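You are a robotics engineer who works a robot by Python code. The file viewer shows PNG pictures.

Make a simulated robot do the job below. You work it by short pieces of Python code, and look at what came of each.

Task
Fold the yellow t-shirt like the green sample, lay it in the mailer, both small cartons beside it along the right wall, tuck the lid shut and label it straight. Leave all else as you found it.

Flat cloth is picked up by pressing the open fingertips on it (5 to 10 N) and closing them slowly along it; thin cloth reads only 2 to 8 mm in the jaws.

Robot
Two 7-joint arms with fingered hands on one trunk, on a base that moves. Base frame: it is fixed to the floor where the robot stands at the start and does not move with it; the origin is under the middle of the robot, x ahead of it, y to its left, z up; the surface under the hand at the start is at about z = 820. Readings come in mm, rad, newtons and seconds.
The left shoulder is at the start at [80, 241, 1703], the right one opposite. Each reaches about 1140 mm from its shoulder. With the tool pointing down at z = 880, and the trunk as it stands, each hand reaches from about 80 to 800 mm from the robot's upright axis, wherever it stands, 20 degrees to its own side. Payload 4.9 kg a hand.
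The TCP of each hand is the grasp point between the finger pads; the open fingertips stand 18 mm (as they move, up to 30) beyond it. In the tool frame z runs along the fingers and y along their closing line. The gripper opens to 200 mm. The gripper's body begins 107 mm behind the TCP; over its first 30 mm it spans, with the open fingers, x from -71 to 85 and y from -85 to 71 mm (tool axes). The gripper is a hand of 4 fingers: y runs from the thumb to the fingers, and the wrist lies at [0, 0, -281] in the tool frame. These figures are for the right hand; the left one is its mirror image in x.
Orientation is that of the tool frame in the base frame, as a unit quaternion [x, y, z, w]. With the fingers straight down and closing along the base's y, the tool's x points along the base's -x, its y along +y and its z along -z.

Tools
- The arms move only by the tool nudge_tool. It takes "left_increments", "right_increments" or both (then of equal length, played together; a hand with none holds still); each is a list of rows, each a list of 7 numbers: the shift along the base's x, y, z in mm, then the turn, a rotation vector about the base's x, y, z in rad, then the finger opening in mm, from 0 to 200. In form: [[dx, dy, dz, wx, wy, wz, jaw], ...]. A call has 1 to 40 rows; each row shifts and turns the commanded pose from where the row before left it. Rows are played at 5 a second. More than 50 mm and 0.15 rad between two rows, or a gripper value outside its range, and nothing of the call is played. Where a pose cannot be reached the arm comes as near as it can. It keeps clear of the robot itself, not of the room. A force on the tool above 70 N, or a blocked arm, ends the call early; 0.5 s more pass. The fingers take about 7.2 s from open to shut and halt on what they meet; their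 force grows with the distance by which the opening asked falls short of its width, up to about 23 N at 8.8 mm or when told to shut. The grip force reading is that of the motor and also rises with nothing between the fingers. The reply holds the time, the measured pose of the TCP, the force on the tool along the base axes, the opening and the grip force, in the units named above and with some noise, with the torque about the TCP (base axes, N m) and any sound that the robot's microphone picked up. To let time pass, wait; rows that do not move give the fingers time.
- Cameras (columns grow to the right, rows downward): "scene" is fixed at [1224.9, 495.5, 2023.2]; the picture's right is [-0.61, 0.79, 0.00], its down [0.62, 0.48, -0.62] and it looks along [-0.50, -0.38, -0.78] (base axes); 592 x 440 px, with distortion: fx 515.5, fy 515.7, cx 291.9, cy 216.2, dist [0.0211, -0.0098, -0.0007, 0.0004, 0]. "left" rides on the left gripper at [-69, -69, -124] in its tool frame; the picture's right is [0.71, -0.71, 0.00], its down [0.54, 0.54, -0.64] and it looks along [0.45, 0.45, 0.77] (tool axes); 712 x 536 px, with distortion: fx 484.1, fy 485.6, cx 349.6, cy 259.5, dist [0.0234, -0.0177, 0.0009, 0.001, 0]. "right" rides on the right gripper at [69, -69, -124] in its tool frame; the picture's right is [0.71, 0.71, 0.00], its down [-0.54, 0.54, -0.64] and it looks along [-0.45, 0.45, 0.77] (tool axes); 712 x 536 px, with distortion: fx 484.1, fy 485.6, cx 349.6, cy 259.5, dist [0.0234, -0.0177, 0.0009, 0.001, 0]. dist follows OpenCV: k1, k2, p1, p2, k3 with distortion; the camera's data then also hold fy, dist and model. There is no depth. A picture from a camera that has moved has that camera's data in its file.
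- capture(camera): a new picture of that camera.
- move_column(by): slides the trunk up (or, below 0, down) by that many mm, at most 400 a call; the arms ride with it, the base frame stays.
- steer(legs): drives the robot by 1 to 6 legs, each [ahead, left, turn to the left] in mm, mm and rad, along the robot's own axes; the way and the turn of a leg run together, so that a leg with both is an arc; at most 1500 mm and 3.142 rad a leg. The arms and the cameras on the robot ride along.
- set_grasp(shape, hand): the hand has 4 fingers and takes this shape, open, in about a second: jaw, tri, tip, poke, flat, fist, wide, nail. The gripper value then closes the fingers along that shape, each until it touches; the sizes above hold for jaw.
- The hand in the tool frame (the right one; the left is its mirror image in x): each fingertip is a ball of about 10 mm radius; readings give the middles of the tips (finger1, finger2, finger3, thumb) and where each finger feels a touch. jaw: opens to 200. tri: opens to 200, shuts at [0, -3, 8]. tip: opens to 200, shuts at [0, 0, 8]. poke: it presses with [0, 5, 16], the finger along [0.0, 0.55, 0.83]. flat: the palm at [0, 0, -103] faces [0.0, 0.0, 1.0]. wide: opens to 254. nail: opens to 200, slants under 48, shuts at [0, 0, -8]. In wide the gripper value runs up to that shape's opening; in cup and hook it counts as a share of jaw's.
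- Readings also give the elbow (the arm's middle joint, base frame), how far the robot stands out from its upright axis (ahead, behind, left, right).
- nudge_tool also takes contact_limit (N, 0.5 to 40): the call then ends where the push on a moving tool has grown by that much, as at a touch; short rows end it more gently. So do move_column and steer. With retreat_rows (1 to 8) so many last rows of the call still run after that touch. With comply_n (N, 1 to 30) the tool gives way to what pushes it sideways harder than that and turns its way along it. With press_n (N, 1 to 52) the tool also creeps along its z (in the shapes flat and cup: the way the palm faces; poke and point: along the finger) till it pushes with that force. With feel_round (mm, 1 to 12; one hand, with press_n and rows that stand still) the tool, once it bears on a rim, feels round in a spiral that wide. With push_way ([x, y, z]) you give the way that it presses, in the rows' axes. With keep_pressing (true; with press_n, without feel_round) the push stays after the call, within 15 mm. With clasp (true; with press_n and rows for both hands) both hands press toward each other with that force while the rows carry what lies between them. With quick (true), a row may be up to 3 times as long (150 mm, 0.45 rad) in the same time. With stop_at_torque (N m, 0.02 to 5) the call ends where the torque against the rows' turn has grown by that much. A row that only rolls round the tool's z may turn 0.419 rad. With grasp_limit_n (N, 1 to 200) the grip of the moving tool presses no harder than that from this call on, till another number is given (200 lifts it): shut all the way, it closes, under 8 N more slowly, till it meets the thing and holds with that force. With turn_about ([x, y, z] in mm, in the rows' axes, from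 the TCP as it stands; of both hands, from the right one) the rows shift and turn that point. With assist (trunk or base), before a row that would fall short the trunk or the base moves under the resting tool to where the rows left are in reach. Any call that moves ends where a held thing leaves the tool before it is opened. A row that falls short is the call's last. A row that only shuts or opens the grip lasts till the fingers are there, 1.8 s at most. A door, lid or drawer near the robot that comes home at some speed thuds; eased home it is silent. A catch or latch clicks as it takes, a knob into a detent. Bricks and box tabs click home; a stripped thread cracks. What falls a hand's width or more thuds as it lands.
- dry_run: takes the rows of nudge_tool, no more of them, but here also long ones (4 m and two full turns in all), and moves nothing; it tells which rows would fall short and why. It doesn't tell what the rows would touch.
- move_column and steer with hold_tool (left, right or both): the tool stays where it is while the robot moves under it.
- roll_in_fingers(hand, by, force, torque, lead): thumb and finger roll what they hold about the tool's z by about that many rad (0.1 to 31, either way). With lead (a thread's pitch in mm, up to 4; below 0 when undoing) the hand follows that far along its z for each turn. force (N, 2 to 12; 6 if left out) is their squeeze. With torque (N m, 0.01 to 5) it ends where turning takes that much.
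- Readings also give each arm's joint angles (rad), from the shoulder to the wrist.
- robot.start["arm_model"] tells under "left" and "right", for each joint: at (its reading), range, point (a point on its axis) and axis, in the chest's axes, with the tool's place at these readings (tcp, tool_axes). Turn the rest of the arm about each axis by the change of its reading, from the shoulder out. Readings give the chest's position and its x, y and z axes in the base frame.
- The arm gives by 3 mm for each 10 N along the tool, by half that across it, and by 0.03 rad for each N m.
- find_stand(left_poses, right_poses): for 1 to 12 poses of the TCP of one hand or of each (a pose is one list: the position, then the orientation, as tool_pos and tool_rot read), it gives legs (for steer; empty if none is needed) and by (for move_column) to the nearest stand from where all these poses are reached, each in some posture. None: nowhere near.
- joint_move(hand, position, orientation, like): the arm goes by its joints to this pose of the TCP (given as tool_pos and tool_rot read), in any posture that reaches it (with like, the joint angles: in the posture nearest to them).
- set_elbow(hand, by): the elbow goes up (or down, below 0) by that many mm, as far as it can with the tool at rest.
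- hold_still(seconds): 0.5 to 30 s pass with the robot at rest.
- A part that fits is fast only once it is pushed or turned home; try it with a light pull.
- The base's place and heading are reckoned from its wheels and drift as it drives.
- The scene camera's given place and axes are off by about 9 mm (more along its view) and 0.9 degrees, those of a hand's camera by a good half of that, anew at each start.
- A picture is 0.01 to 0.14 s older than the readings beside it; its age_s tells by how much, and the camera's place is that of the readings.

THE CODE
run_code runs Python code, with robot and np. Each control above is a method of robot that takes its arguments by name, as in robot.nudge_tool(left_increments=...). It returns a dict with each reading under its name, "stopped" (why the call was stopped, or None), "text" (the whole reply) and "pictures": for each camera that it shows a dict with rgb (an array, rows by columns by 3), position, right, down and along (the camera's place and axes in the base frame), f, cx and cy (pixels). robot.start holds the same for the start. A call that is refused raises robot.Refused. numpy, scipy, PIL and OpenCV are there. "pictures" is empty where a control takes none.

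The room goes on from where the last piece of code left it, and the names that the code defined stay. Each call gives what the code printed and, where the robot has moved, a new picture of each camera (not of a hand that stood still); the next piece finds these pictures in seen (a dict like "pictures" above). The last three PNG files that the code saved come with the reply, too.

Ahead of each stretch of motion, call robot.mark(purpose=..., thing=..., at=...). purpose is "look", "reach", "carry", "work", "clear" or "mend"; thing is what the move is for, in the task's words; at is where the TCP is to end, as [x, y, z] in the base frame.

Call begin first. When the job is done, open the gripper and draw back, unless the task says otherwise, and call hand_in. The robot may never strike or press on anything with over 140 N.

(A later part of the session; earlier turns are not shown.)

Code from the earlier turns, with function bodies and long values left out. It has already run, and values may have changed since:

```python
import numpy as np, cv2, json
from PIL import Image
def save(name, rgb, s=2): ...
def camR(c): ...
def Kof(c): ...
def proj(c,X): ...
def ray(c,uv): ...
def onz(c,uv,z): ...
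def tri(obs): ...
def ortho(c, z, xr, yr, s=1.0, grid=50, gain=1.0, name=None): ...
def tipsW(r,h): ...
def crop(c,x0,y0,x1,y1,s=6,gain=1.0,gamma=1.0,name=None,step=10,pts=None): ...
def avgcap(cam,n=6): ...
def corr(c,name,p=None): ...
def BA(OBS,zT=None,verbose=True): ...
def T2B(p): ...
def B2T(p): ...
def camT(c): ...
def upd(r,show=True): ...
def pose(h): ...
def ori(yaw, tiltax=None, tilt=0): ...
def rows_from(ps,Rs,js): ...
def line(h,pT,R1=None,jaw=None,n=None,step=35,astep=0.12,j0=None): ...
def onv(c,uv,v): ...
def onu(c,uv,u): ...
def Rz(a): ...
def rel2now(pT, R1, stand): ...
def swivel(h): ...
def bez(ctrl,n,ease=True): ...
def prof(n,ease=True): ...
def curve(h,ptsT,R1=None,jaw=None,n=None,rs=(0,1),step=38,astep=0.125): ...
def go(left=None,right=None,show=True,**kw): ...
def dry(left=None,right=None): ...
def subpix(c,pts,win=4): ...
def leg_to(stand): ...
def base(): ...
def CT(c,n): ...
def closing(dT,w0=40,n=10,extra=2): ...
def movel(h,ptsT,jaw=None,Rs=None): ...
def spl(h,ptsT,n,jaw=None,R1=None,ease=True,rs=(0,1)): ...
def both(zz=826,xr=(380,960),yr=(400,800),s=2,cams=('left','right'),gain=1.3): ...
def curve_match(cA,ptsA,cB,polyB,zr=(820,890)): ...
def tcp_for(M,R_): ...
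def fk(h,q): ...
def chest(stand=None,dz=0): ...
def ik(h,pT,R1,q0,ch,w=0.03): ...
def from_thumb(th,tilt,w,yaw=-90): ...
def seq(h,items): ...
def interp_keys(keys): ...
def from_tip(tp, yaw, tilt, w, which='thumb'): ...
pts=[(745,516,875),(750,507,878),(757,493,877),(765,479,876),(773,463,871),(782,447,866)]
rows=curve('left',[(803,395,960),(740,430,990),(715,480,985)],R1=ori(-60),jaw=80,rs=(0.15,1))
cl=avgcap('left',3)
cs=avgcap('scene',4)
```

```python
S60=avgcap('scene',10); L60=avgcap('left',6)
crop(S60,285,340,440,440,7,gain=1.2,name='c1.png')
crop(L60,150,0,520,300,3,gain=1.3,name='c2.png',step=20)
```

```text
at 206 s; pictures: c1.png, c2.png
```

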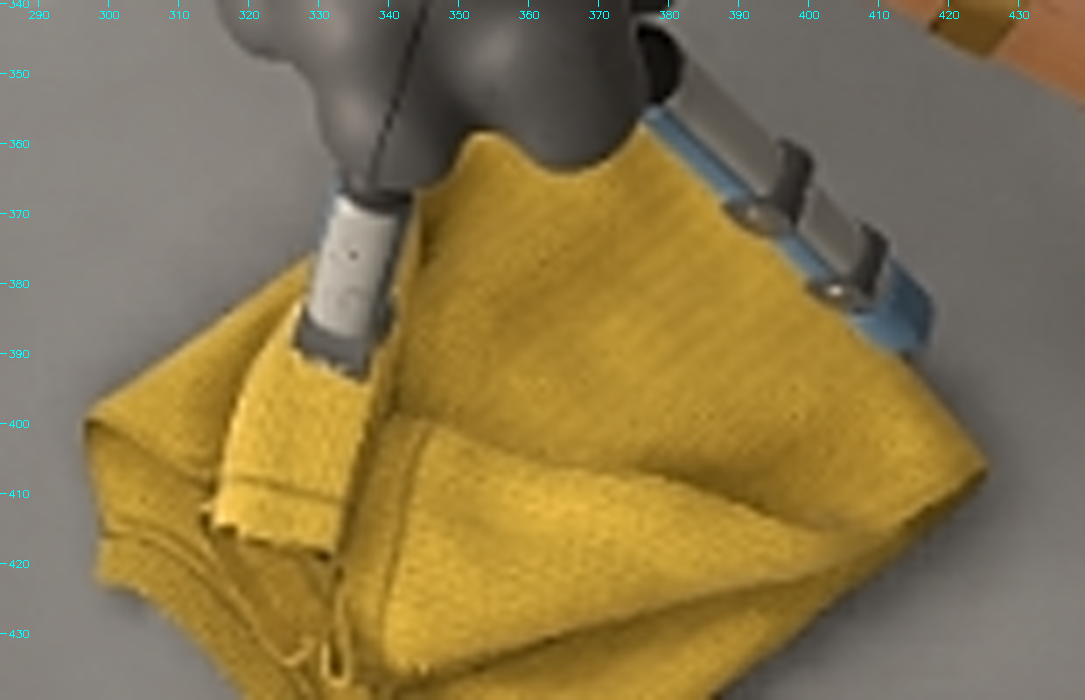

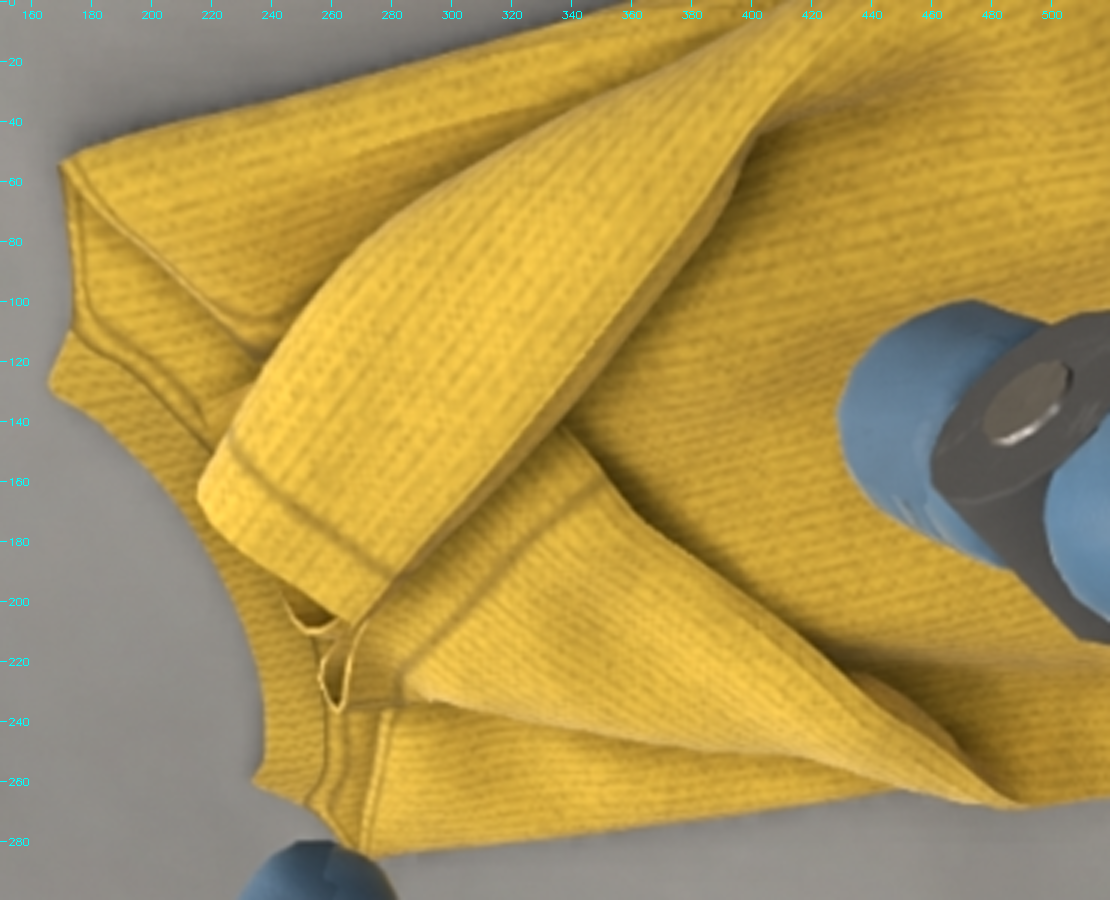

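```python
cS=CT(S60,'scene'); cL=CT(L60,'left')
for nm,a,b in [('R outer hem',(315.3,414),(217,169)),('R inner hem',(331.8,418.7),(266,207)),('R stitch inner',(334.3,410.6),(283,192)),('R stitch outer',(316.5,407.3),(227,144)),
               ('L loop',(332.5,436.5),(262,236)),('L stitch edge',(345.7,400.3),(353,159)),('L stitch crease',(339.3,433),(284,224)),('R shoulder',(297,400),(170,54)),('R collar',(298.5,422),(166,128)),('small loop',(325.5,434.3),(254,210))]:
    print(nm,tri([(cS,a),(cL,b)]))
print('L edge',*curve_match(cL,[(340,143),(360,168),(380,185),(400,202),(430,223),(460,246),(480,262)],cS,[(339,398.5),(345.7,400.3),(354,404),(366,406),(378,407),(388,410),(398,413.5),(408,417)]),sep='\n')
print('R edge',*curve_match(cL,[(283,192),(310,165),(340,130),(370,92),(400,45)],cS,[(331.8,418.7),(334.3,410.6),(337,397),(340,385),(343,372)]),sep='\n')
```

```text
R outer hem (array([803.6, 501.3, 857.7]), [0.1, 0.1])
R inner hem (array([782.7, 531.8, 862. ]), [1.1, 1.1])
R stitch inner (array([767.7, 522.4, 865.4]), [1.2, 1.2])
R stitch outer (array([791.9, 490. , 854.5]), [0.8, 0.8])
L loop (array([800.9, 560.2, 847.7]), [0.9, 0.9])
L stitch edge (array([726. , 518.3, 850.3]), [0.9, 0.9])
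L stitch crease (array([784.1, 561. , 839.9]), [1.3, 1.3])
R shoulder (array([811.2, 442.4, 827.8]), [0.9, 0.9])
R collar (array([837.9, 483.1, 822.7]), [0.6, 0.6])
small loop (array([805.5, 545.9, 833.8]), [3.0, 3.0])
L edge
([730.9, 509.5, 845.0], 0.0)
([722.7, 525.6, 850.5], 0.1)
([713.5, 539.8, 851.0], 0.1)
([703.7, 552.4, 855.0], 0.1)
([688.1, 569.3, 860.0], 0.1)
([672.2, 590.3, 862.5], 0.1)
([660.9, 607.1, 862.5], 0.0)
R edge
([770.8, 525.2, 859.0], 0.0)
([747.1, 507.3, 868.0], 0.1)
([725.2, 491.2, 868.5], 0.1)
([705.3, 476.8, 865.0], 0.1)
([686.1, 463.3, 848.5], 0.5)
at 206 s; pictures: none, as the robot has not moved
```

```python
rows=curve('left',[(700,505,975),(693,515,930),(693,515,860)],R1=ori(0),jaw=16,n=13,rs=(0,0.75))
dry(rows)
robot.mark(purpose='mend',thing='yellow t-shirt hem corners',at=T2B((693,515,860)).tolist())
r=go(rows)
print([np.round(B2T(p)) for p in tipsW(r,'left')])
cl=avgcap('left',3); save('l.png',cl['rgb'],1.5)
```

```text
every row is in reach
left fingertips at the last pose, as now bent (base frame): [[938.0, 298.0, 873.0], [808.0, 381.0, 852.0], [655.0, 369.0, 873.0], [784.0, 286.0, 852.0]]
t 208.8 stopped None
["left joints allow a turn about the tool's z of: [5.76, -0.873]"]
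left T [693.3 514.5 859.9] F [-1.1  1.   0.2] w 16.1 gf 0.1 elb [ 416.2  828.2 1149. ]
right T [ 500.1 -210.2 1059.8] F [-1.2  0.9 -1.9] w 45.5 gf 0.1 elb [  84.5 -254.1 1380. ]
[array([839., 514., 873.]), array([694., 532., 852.]), array([548., 515., 874.]), array([693., 496., 852.])]
at 209 s; pictures: scene, left, l.png
```

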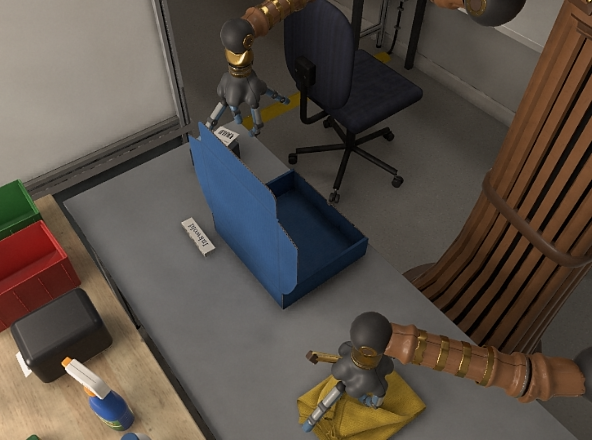

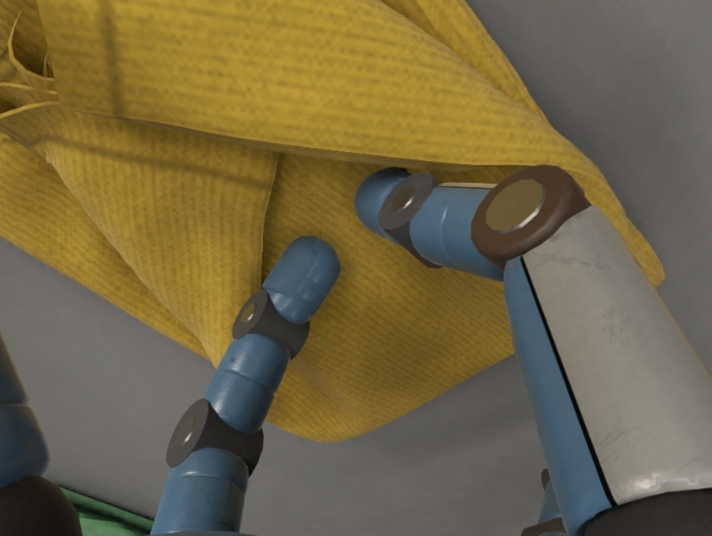

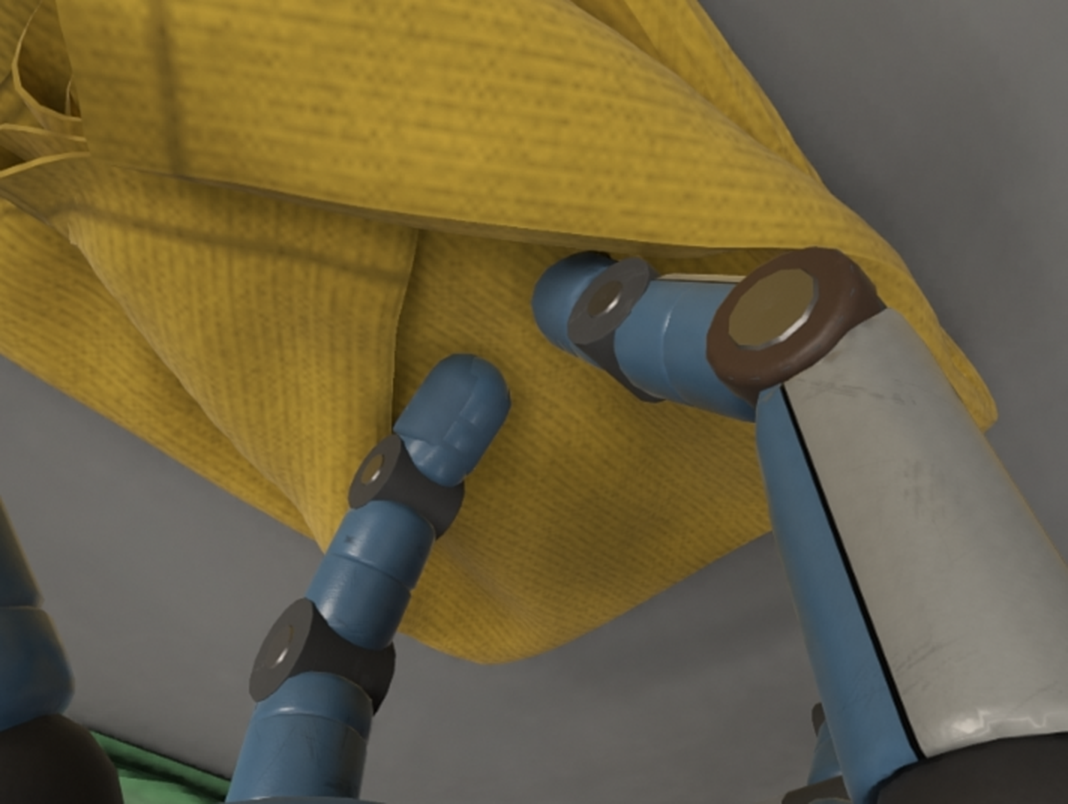

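```python
items=[((694,515,856),ori(0),16),((696,515,854),ori(0),21)]
for k in range(1,9):
    s=k/8
    items.append(((696+42*s,515+4*s,854-1*s),ori(0),21+42*s))
rows=seq('left',items)
robot.mark(purpose='mend',thing='yellow t-shirt hem corners',at=T2B((738,519,853)).tolist())
r=go(rows)
print([np.round(B2T(p)) for p in tipsW(r,'left')])
cs=avgcap('scene',4);crop(cs,285,340,440,440,7,gain=1.2,name='c1.png')
```

```text
t 211.5 stopped None
["left joints allow a turn about the tool's z of: [5.76, -0.873]"]
left T [737.2 519.2 853.3] F [-2.4 -0.4 -0.2] w 52.5 gf 3.1 elb [ 440.   815.6 1163. ]
right T [ 500.2 -210.2 1059.9] F [-0.2 -2.  -1.5] w 45.5 gf 0.1 elb [  84.5 -254.1 1381. ]
[array([871., 518., 856.]), array([737., 547., 849.]), array([605., 520., 857.]), array([737., 487., 846.])]
at 212 s; pictures: scene, left, c1.png
```

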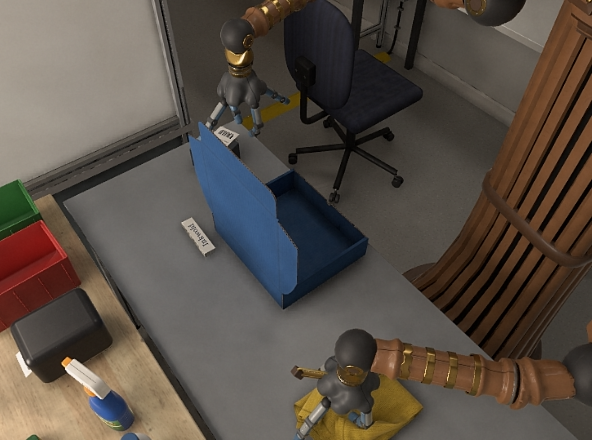

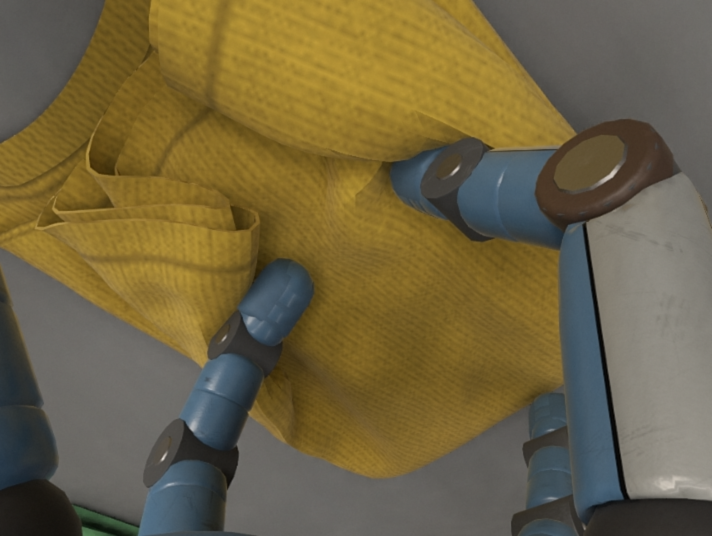

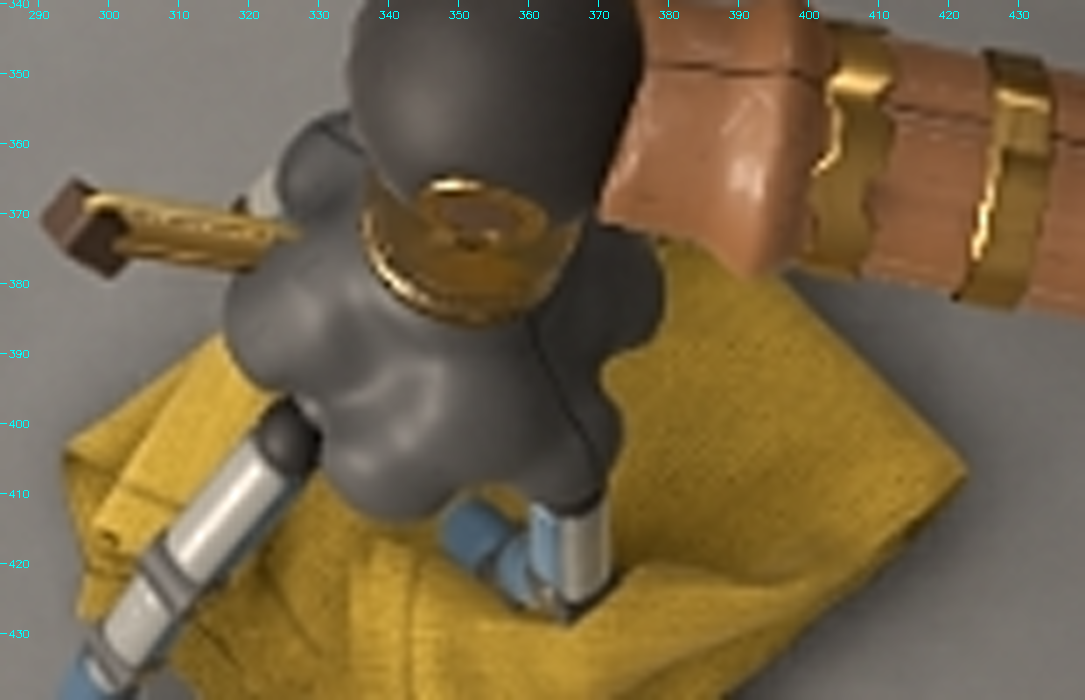

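```python
items=[((738,520,856),ori(0),66)]
for k in range(1,12):
    s=k/11
    items.append(((738+22*s,520+10*s,856),ori(0),66+58*s))
rows=seq('left',items)
robot.mark(purpose='mend',thing='yellow t-shirt hem corners',at=T2B((760,530,856)).tolist())
r=go(rows)
print([np.round(B2T(p)) for p in tipsW(r,'left')])
cs=avgcap('scene',4);crop(cs,275,340,440,440,6,gain=1.2,name='c1.png')
```

```text
t 214.8 stopped None
["left joints allow a turn about the tool's z of: [5.585, -0.873]"]
left T [760.9 530.2 855.6] F [-2.   0.6 -2.5] w 123.5 gf 0.0 elb [ 452.6  810.5 1171.9]
right T [ 500.1 -210.1 1060. ] F [ 0.2 -2.3 -2.2] w 45.5 gf 0.0 elb [  84.5 -254.1 1381. ]
[array([907., 530., 868.]), array([761., 601., 848.]), array([616., 529., 868.]), array([762., 458., 848.])]
at 215 s; pictures: scene, left, c1.png
```

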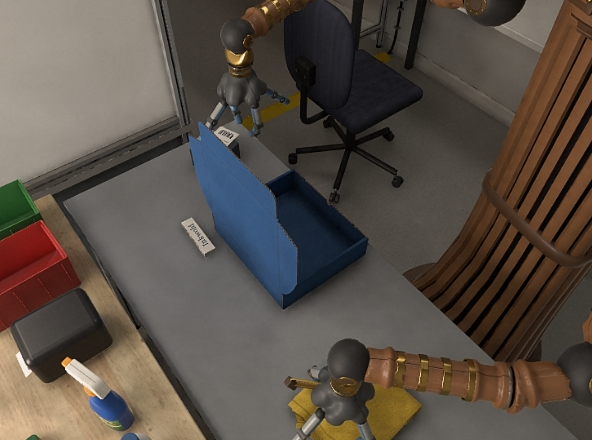

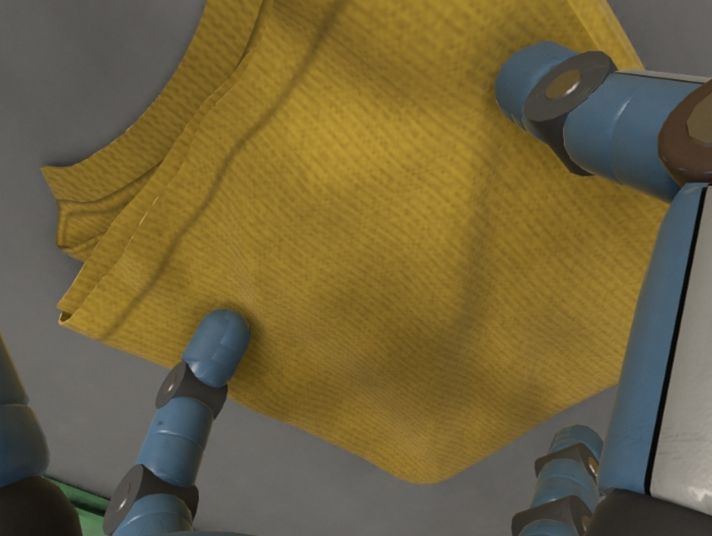

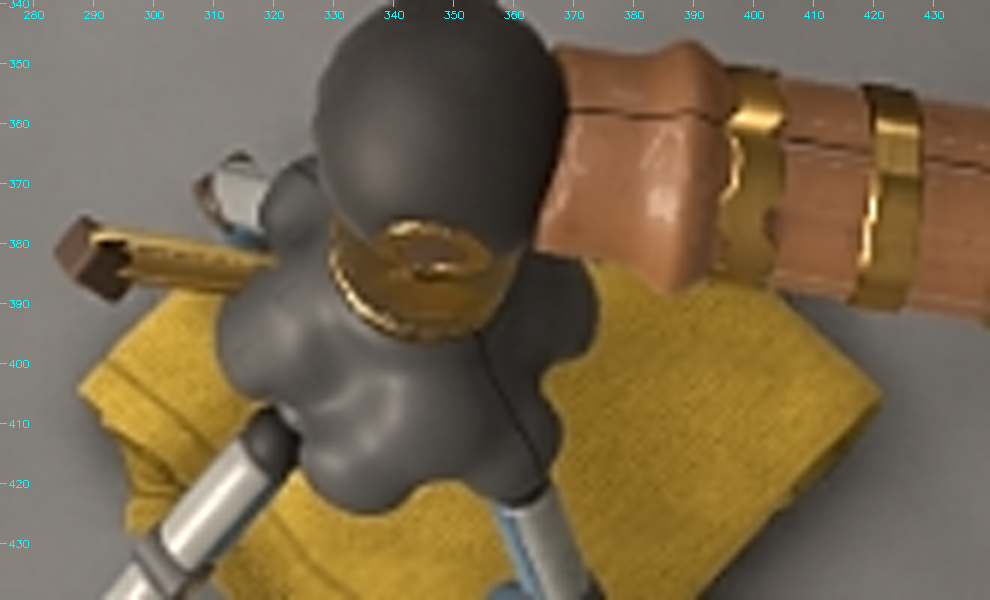

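```python
rows=curve('left',[(761,530,940),(640,530,990),(612,532,945)],R1=ori(-90),jaw=66,rs=(0.15,1))
print(len(rows)); dry(rows)
robot.mark(purpose='reach',thing='folded yellow t-shirt, fold edge',at=T2B((612,532,945)).tolist())
r=go(rows)
L61=avgcap('left',5); S61=avgcap('scene',8)
a=ortho(CT(S61,'scene'),840,(540,900),(380,700),2,grid=20,gain=1.2)
b=ortho(CT(L61,'left'),840,(540,900),(380,700),2,grid=20,gain=1.2)
Image.fromarray(np.concatenate([a,b],1)).save('o1.png')
```

```text
16
every row is in reach
left fingertips at the last pose, as now bent (base frame): [[687.0, 227.0, 959.0], [791.0, 352.0, 937.0], [756.0, 510.0, 957.0], [652.0, 386.0, 938.0]]
t 218.8 stopped None
["left joints allow a turn about the tool's z of: [4.538, -2.094]"]
left T [611.8 532.  945. ] F [-1.4  0.3  0.9] w 65.8 gf 0.0 elb [ 445.   915.7 1245. ]
right T [ 500.1 -210.1 1060. ] F [ 0.   0.8 -2.4] w 45.5 gf 0.0 elb [  84.5 -254.1 1381. ]
at 219 s; pictures: scene, left, o1.png
```

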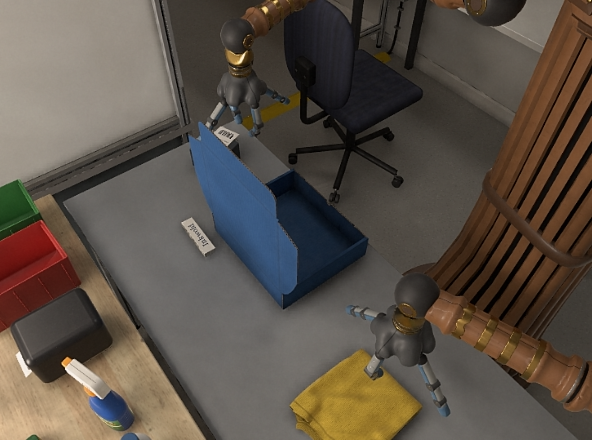

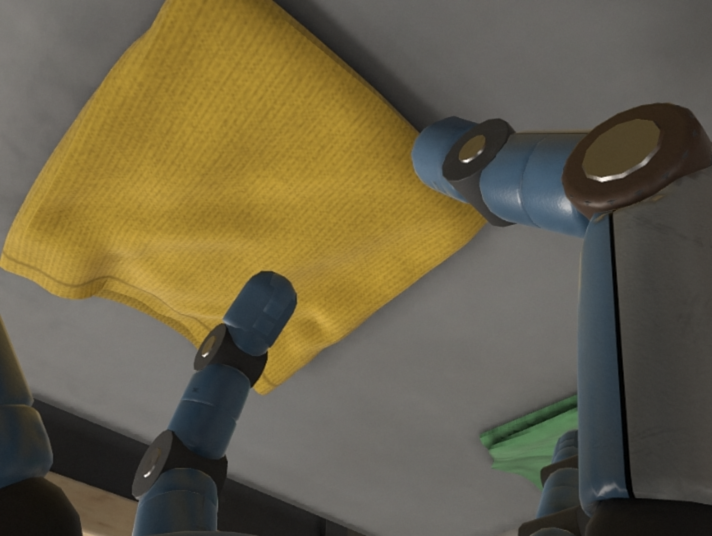

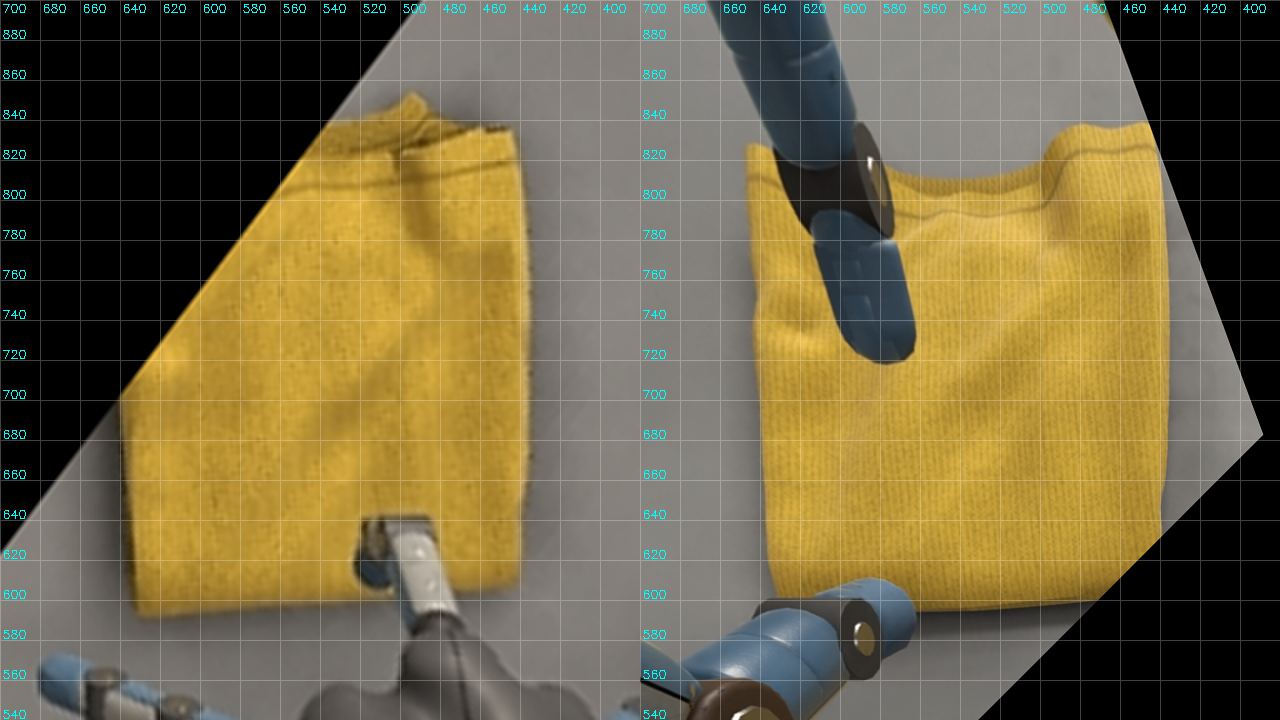

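```python
w=56
pT,Rg=from_tip((580,536,837),-85.5,7,w)
print(pT)
rows=curve('left',[(pT[0]-2,pT[1],pT[2]+40),pT],R1=Rg,jaw=w,n=6,rs=(0,0.8))
robot.mark(purpose='reach',thing='folded yellow t-shirt, fold edge',at=T2B(pT).tolist())
r=go(rows,show=False)
print([np.round(B2T(p),1) for p in tipsW(r,'left')])
r=go([[0,0,0,0,0,0,w]]*7,press_n=8)
print([np.round(B2T(p),1) for p in tipsW(r,'left')])
print({k:v for k,v in r.items() if 'touch' in k and 'left' in k})
```

```text
[616.62853631 538.88272833 849.57140426]
[array([626.5, 393.6, 862.9]), array([654.3, 541.9, 845.6]), array([603.7, 684.5, 861.8]), array([579.7, 535.2, 836.8])]
t 221.9 stopped None
["left joints allow a turn about the tool's z of: [4.887, -3.491]"]
left T [617.2 538.4 843.1] F [-3.1  1.9  7.8] w 56.2 gf 0.1 elb [ 412.5  909.7 1203. ]
right T [ 500.  -210.  1059.9] F [-0.   0.1 -2.8] w 45.5 gf 0.1 elb [  85.5 -253.9 1380. ]
[array([626.4, 393.1, 856.7]), array([654.5, 541.4, 839.3]), array([604.4, 684. , 855.6]), array([580.9, 536.2, 830.4])]
{'left_touch': [None, None, None, [2.9, -38.4, 18.4]]}
at 222 s; pictures: scene, left
```

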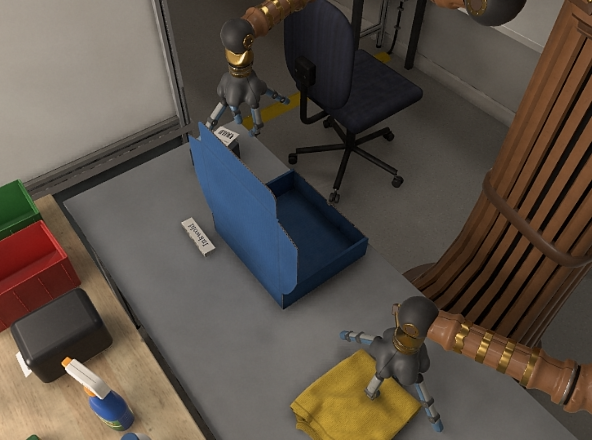

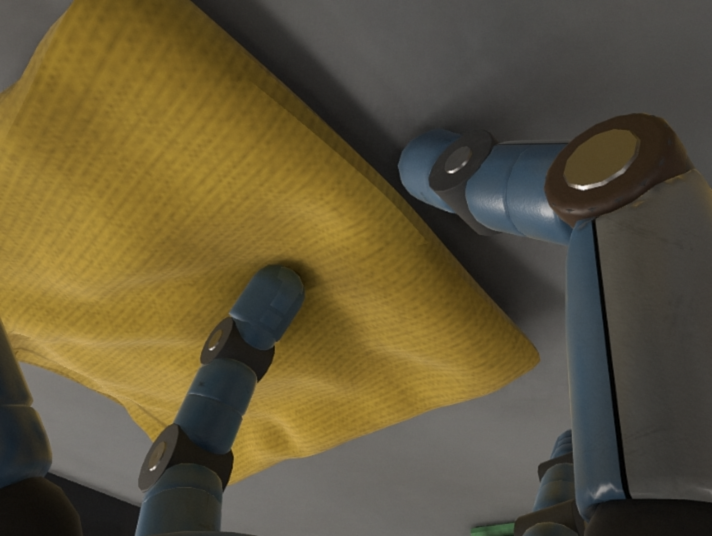

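```python
_,R2=from_tip((0,0,0),-85.5,4,56)
rv=(R2*pose('left')[1].inv()).as_rotvec()
rows=[[0,0,-1.0,*(rv/2).tolist(),56]]*2+[[0,0,0,0,0,0,56]]
d=T2B((0.997,0.078,0))
for w in np.linspace(56,24,8)[1:]:
    rows.append([float(d[0]*2.28),float(d[1]*2.28),0,0,0,0,float(w)])
robot.mark(purpose='reach',thing='folded yellow t-shirt, fold edge',at=T2B((640,540,842)).tolist())
r=go(rows,press_n=7)
print([np.round(B2T(p),1) for p in tipsW(r,'left')])
print({k:v for k,v in r.items() if 'touch' in k and 'left' in k})
```

```text
t 224.4 stopped None
["left joints allow a turn about the tool's z of: [4.887, -2.443]"]
left T [633.4 539.4 838.2] F [-2.4  0.4  6.7] w 23.9 gf 0.0 elb [ 423.2  900.  1204. ]
right T [ 500.  -210.1 1059.9] F [-0.1  0.3 -2.5] w 45.5 gf 0.0 elb [  85.5 -253.9 1381. ]
[array([644.6, 400.7, 844.4]), array([648.9, 540.9, 834.5]), array([620. , 681. , 848.6]), array([617. , 538.6, 831.6])]
{}
at 225 s; pictures: scene, left
```

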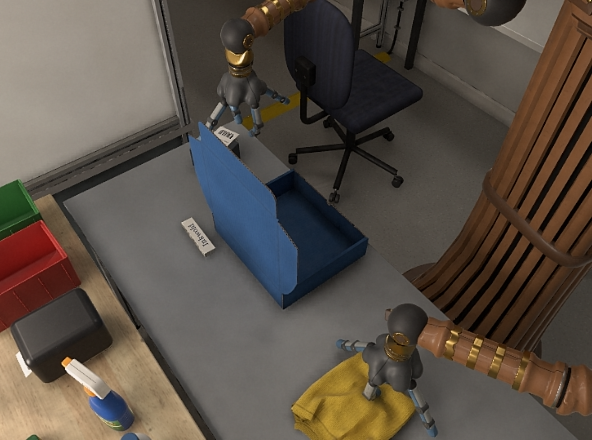

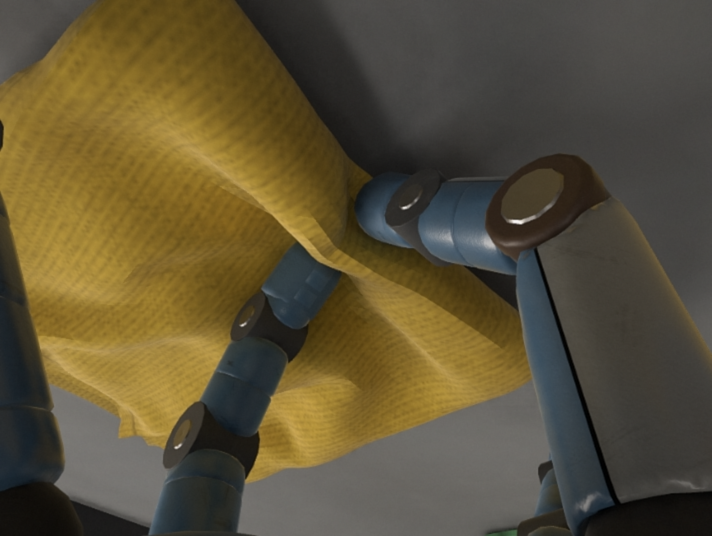

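```python
rows=[]
for w in [19,14,9,4,0]:
    rows.append([float(d[0]*1.5),float(d[1]*1.5),0,0,0,0,float(w)])
rows+=[[0,0,0,0,0,0,0]]*2
r=go(rows,press_n=5)
print([np.round(B2T(p),1) for p in tipsW(r,'left')])
print({k:v for k,v in r.items() if 'touch' in k and 'left' in k})
cs=avgcap('scene',4);crop(cs,275,330,450,440,6,gain=1.2,name='c1.png')
```

```text
t 227.6 stopped None
["left joints allow a turn about the tool's z of: [4.712, -2.443]"]
left T [640.6 540.4 836.1] F [-3.5 -0.   5.2] w 21.1 gf 22.8 elb [ 424.9  897.3 1204. ]
right T [ 500.  -210.1 1060. ] F [-0.1  0.3 -2.6] w 45.5 gf 0.1 elb [  85.5 -253.9 1381. ]
[array([650.4, 425.2, 829.5]), array([649. , 540.6, 836.7]), array([631.1, 655. , 831. ]), array([629. , 539.7, 832.1])]
{}
at 228 s; pictures: scene, left, c1.png
```

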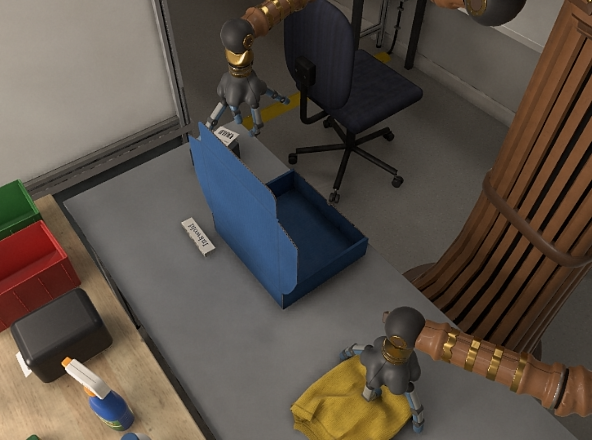

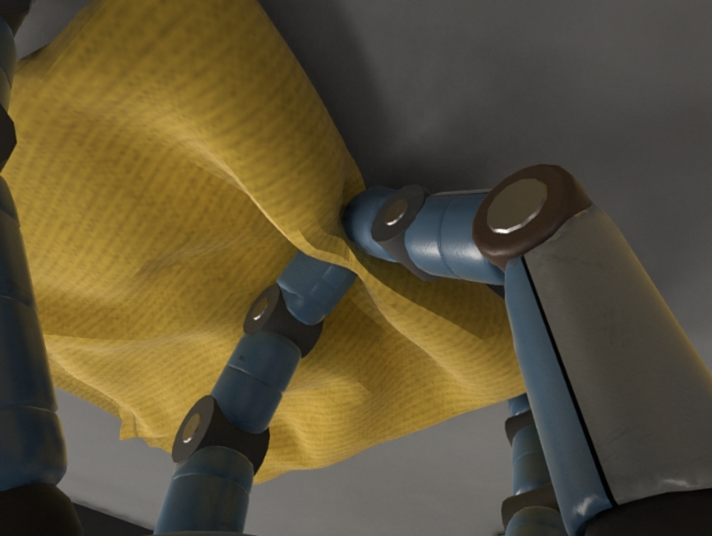

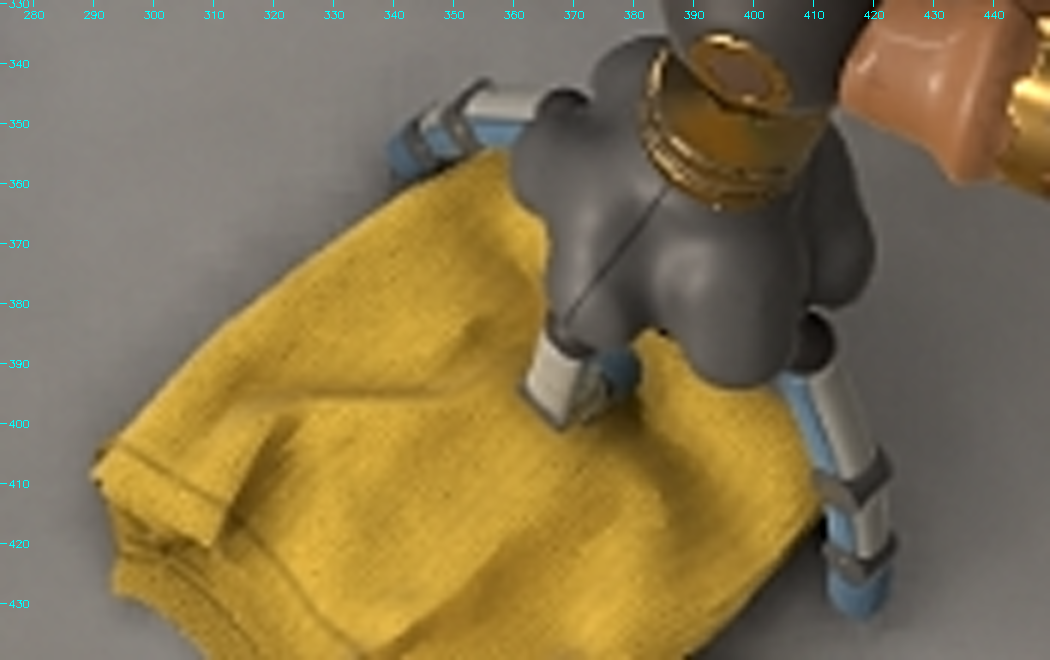

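```python
rows=spl('left',[(642,540,870),(650,540,915),(665,540,960)],9,R1=ori(-86))
robot.mark(purpose='carry',thing='folded yellow t-shirt',at=T2B((665,540,960)).tolist())
r=go(rows)
cs=avgcap('scene',4);crop(cs,265,290,450,440,6,gain=1.2,name='c1.png')
```

```text
t 229.8 stopped None
["left joints allow a turn about the tool's z of: [4.363, -2.094]"]
left T [665.7 540.  958.7] F [-1.7  0.7 -0.2] w 20.8 gf 23.5 elb [ 461.8  906.5 1256. ]
right T [ 500.1 -210.  1060. ] F [ 0.2  0.  -1.6] w 45.5 gf 0.0 elb [  84.5 -254.1 1381. ]
at 230 s; pictures: scene, left, c1.png
```

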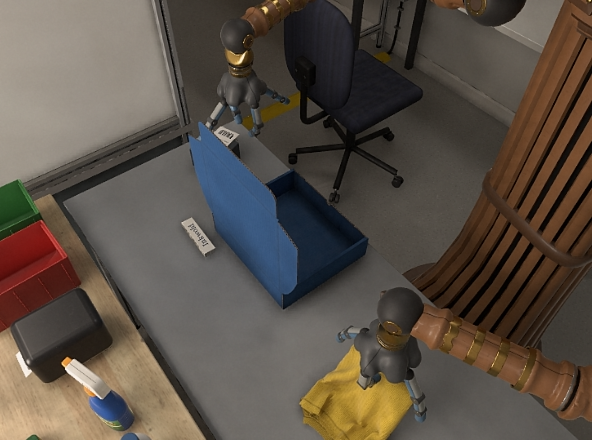

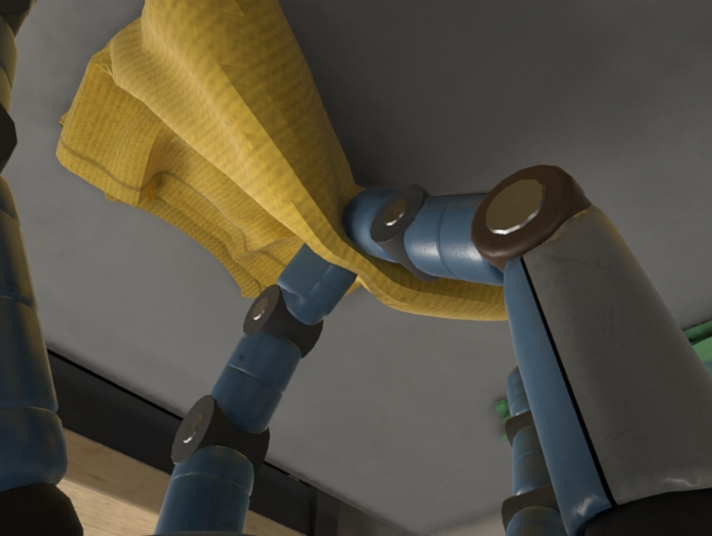

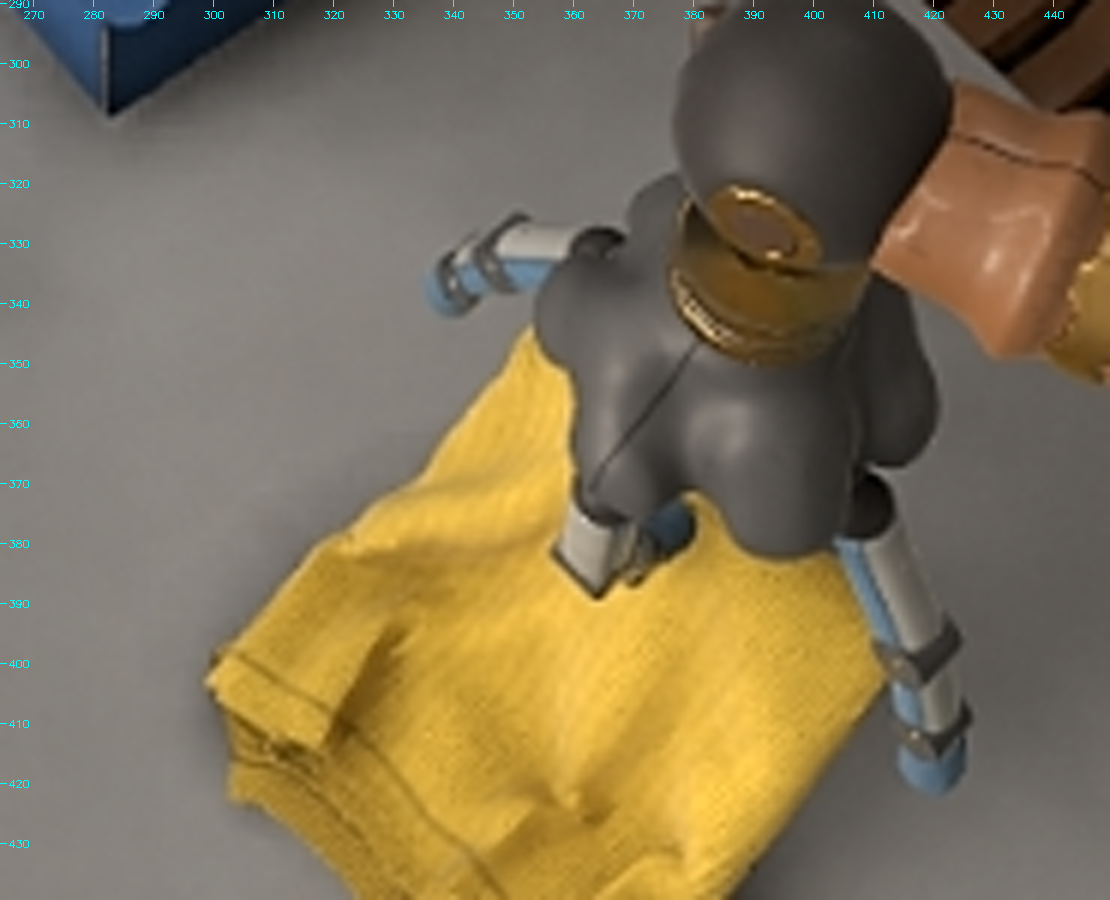

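```python
rows=spl('left',[(672,535,1020),(670,525,1080),(650,510,1130)],10,R1=ori(-90))
dry(rows)
robot.mark(purpose='carry',thing='folded yellow t-shirt',at=T2B((650,510,1130)).tolist())
r=go(rows)
cs=avgcap('scene',4);crop(cs,285,260,470,440,5,gain=1.2,name='c1.png')
print(base()); print(r['left_joints'] if 'left_joints' in r else [k for k in r])
```

```text
every row is in reach
left fingertips at the last pose, as now bent (base frame): [[725.0, 227.0, 1123.0], [761.0, 337.0, 1129.0], [781.0, 451.0, 1124.0], [742.0, 342.0, 1126.0]]
t 232.4 stopped None
["left joints allow a turn about the tool's z of: [4.363, -1.745]"]
left T [ 649.8  510.1 1129.4] F [-1.8  1.4 -0.6] w 20.8 gf 22.9 elb [ 515.6  901.3 1359. ]
right T [ 500.2 -210.  1060. ] F [ 0.4 -0.  -2.4] w 45.5 gf 0.1 elb [  84.5 -254.1 1381. ]
(array([ 34.2, 439.8]), -9.65)
['stopped', 'text', 't', 'left_tool_pos', 'left_tool_rot', 'left_force', 'left_torque', 'left_gripper_width', 'left_finger_force', 'left_shape', 'left_fingertips', 'left_joint angles', 'left_elbow', 'right_tool_pos', 'right_tool_rot', 'right_force', 'right_torque', 'right_gripper_width', 'right_finger_force', 'right_shape', 'right_fingertips', 'right_joint angles', 'right_elbow', "left joints allow a turn about the tool's z of", 'trunk travel left (down, up)', 'robot x, y, heading', 'stands out', 'chest position', 'chest axes', 'pictures']
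at 233 s; pictures: scene, left, c1.png
```

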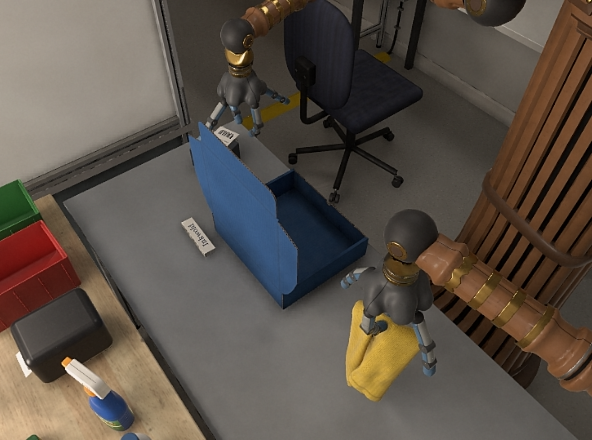

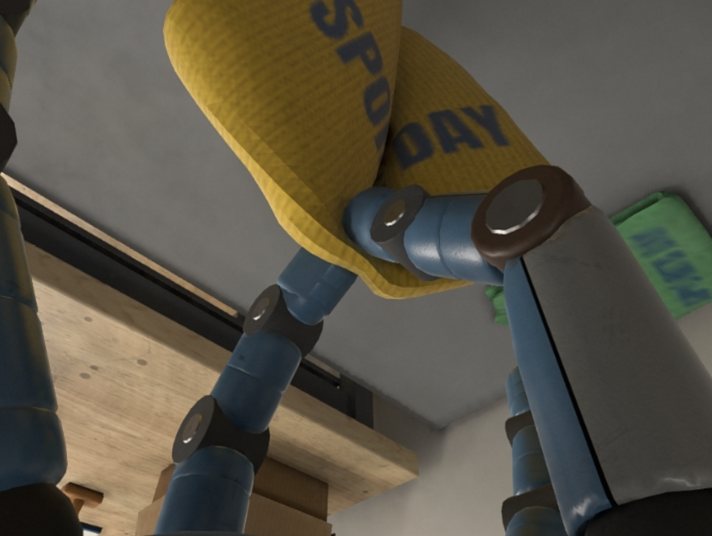

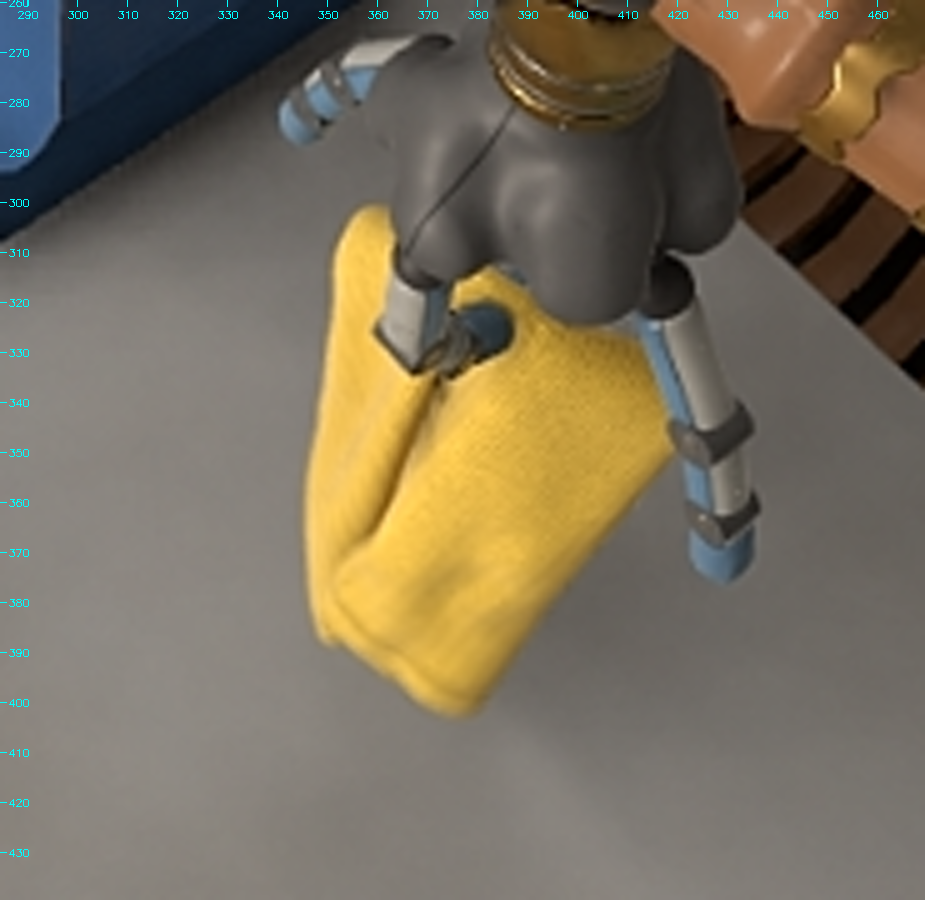

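```python
S62=avgcap('scene',8); L62=avgcap('left',5); R62=avgcap('right',5)
save('r.png',R62['rgb'],1.5)
crop(L62,140,0,600,320,2,gain=1.6,name='c2.png',step=20)
cS=CT(S62,'scene')
for z in (880,900,920):
    print(z,np.round(onz(cS,[(349,388),(377,402)],z)))
for u in (620,650,680):
    print(u,np.round(onu(cS,[(349,388),(377,402),(357,301),(420,345)],u)))
print(r['left_joint angles'], r['right_joint angles'], r['stands out'])
```

```text
880 [[711. 508. 880.]
 [682. 570. 880.]]
900 [[718. 512. 900.]
 [689. 573. 900.]]
920 [[724. 517. 920.]
 [696. 577. 920.]]
620 [[ 620.  440.  590.]
 [ 620.  536.  696.]
 [ 620.  411. 1042.]
 [ 620.  582. 1112.]]
650 [[ 650.  462.  685.]
 [ 650.  552.  785.]
 [ 650.  435. 1108.]
 [ 650.  595. 1173.]]
680 [[ 680.  485.  781.]
 [ 680.  568.  873.]
 [ 680.  459. 1174.]
 [ 680.  608. 1235.]]
[0.859, 1.309, -1.536, 2.058, 1.351, -1.726, 1.346] [1.464, 1.374, -1.695, 1.827, 1.349, -1.499, -1.361] [730.0, 300.0, 620.0, 750.0]
at 236 s; pictures: r.png, c2.png
```

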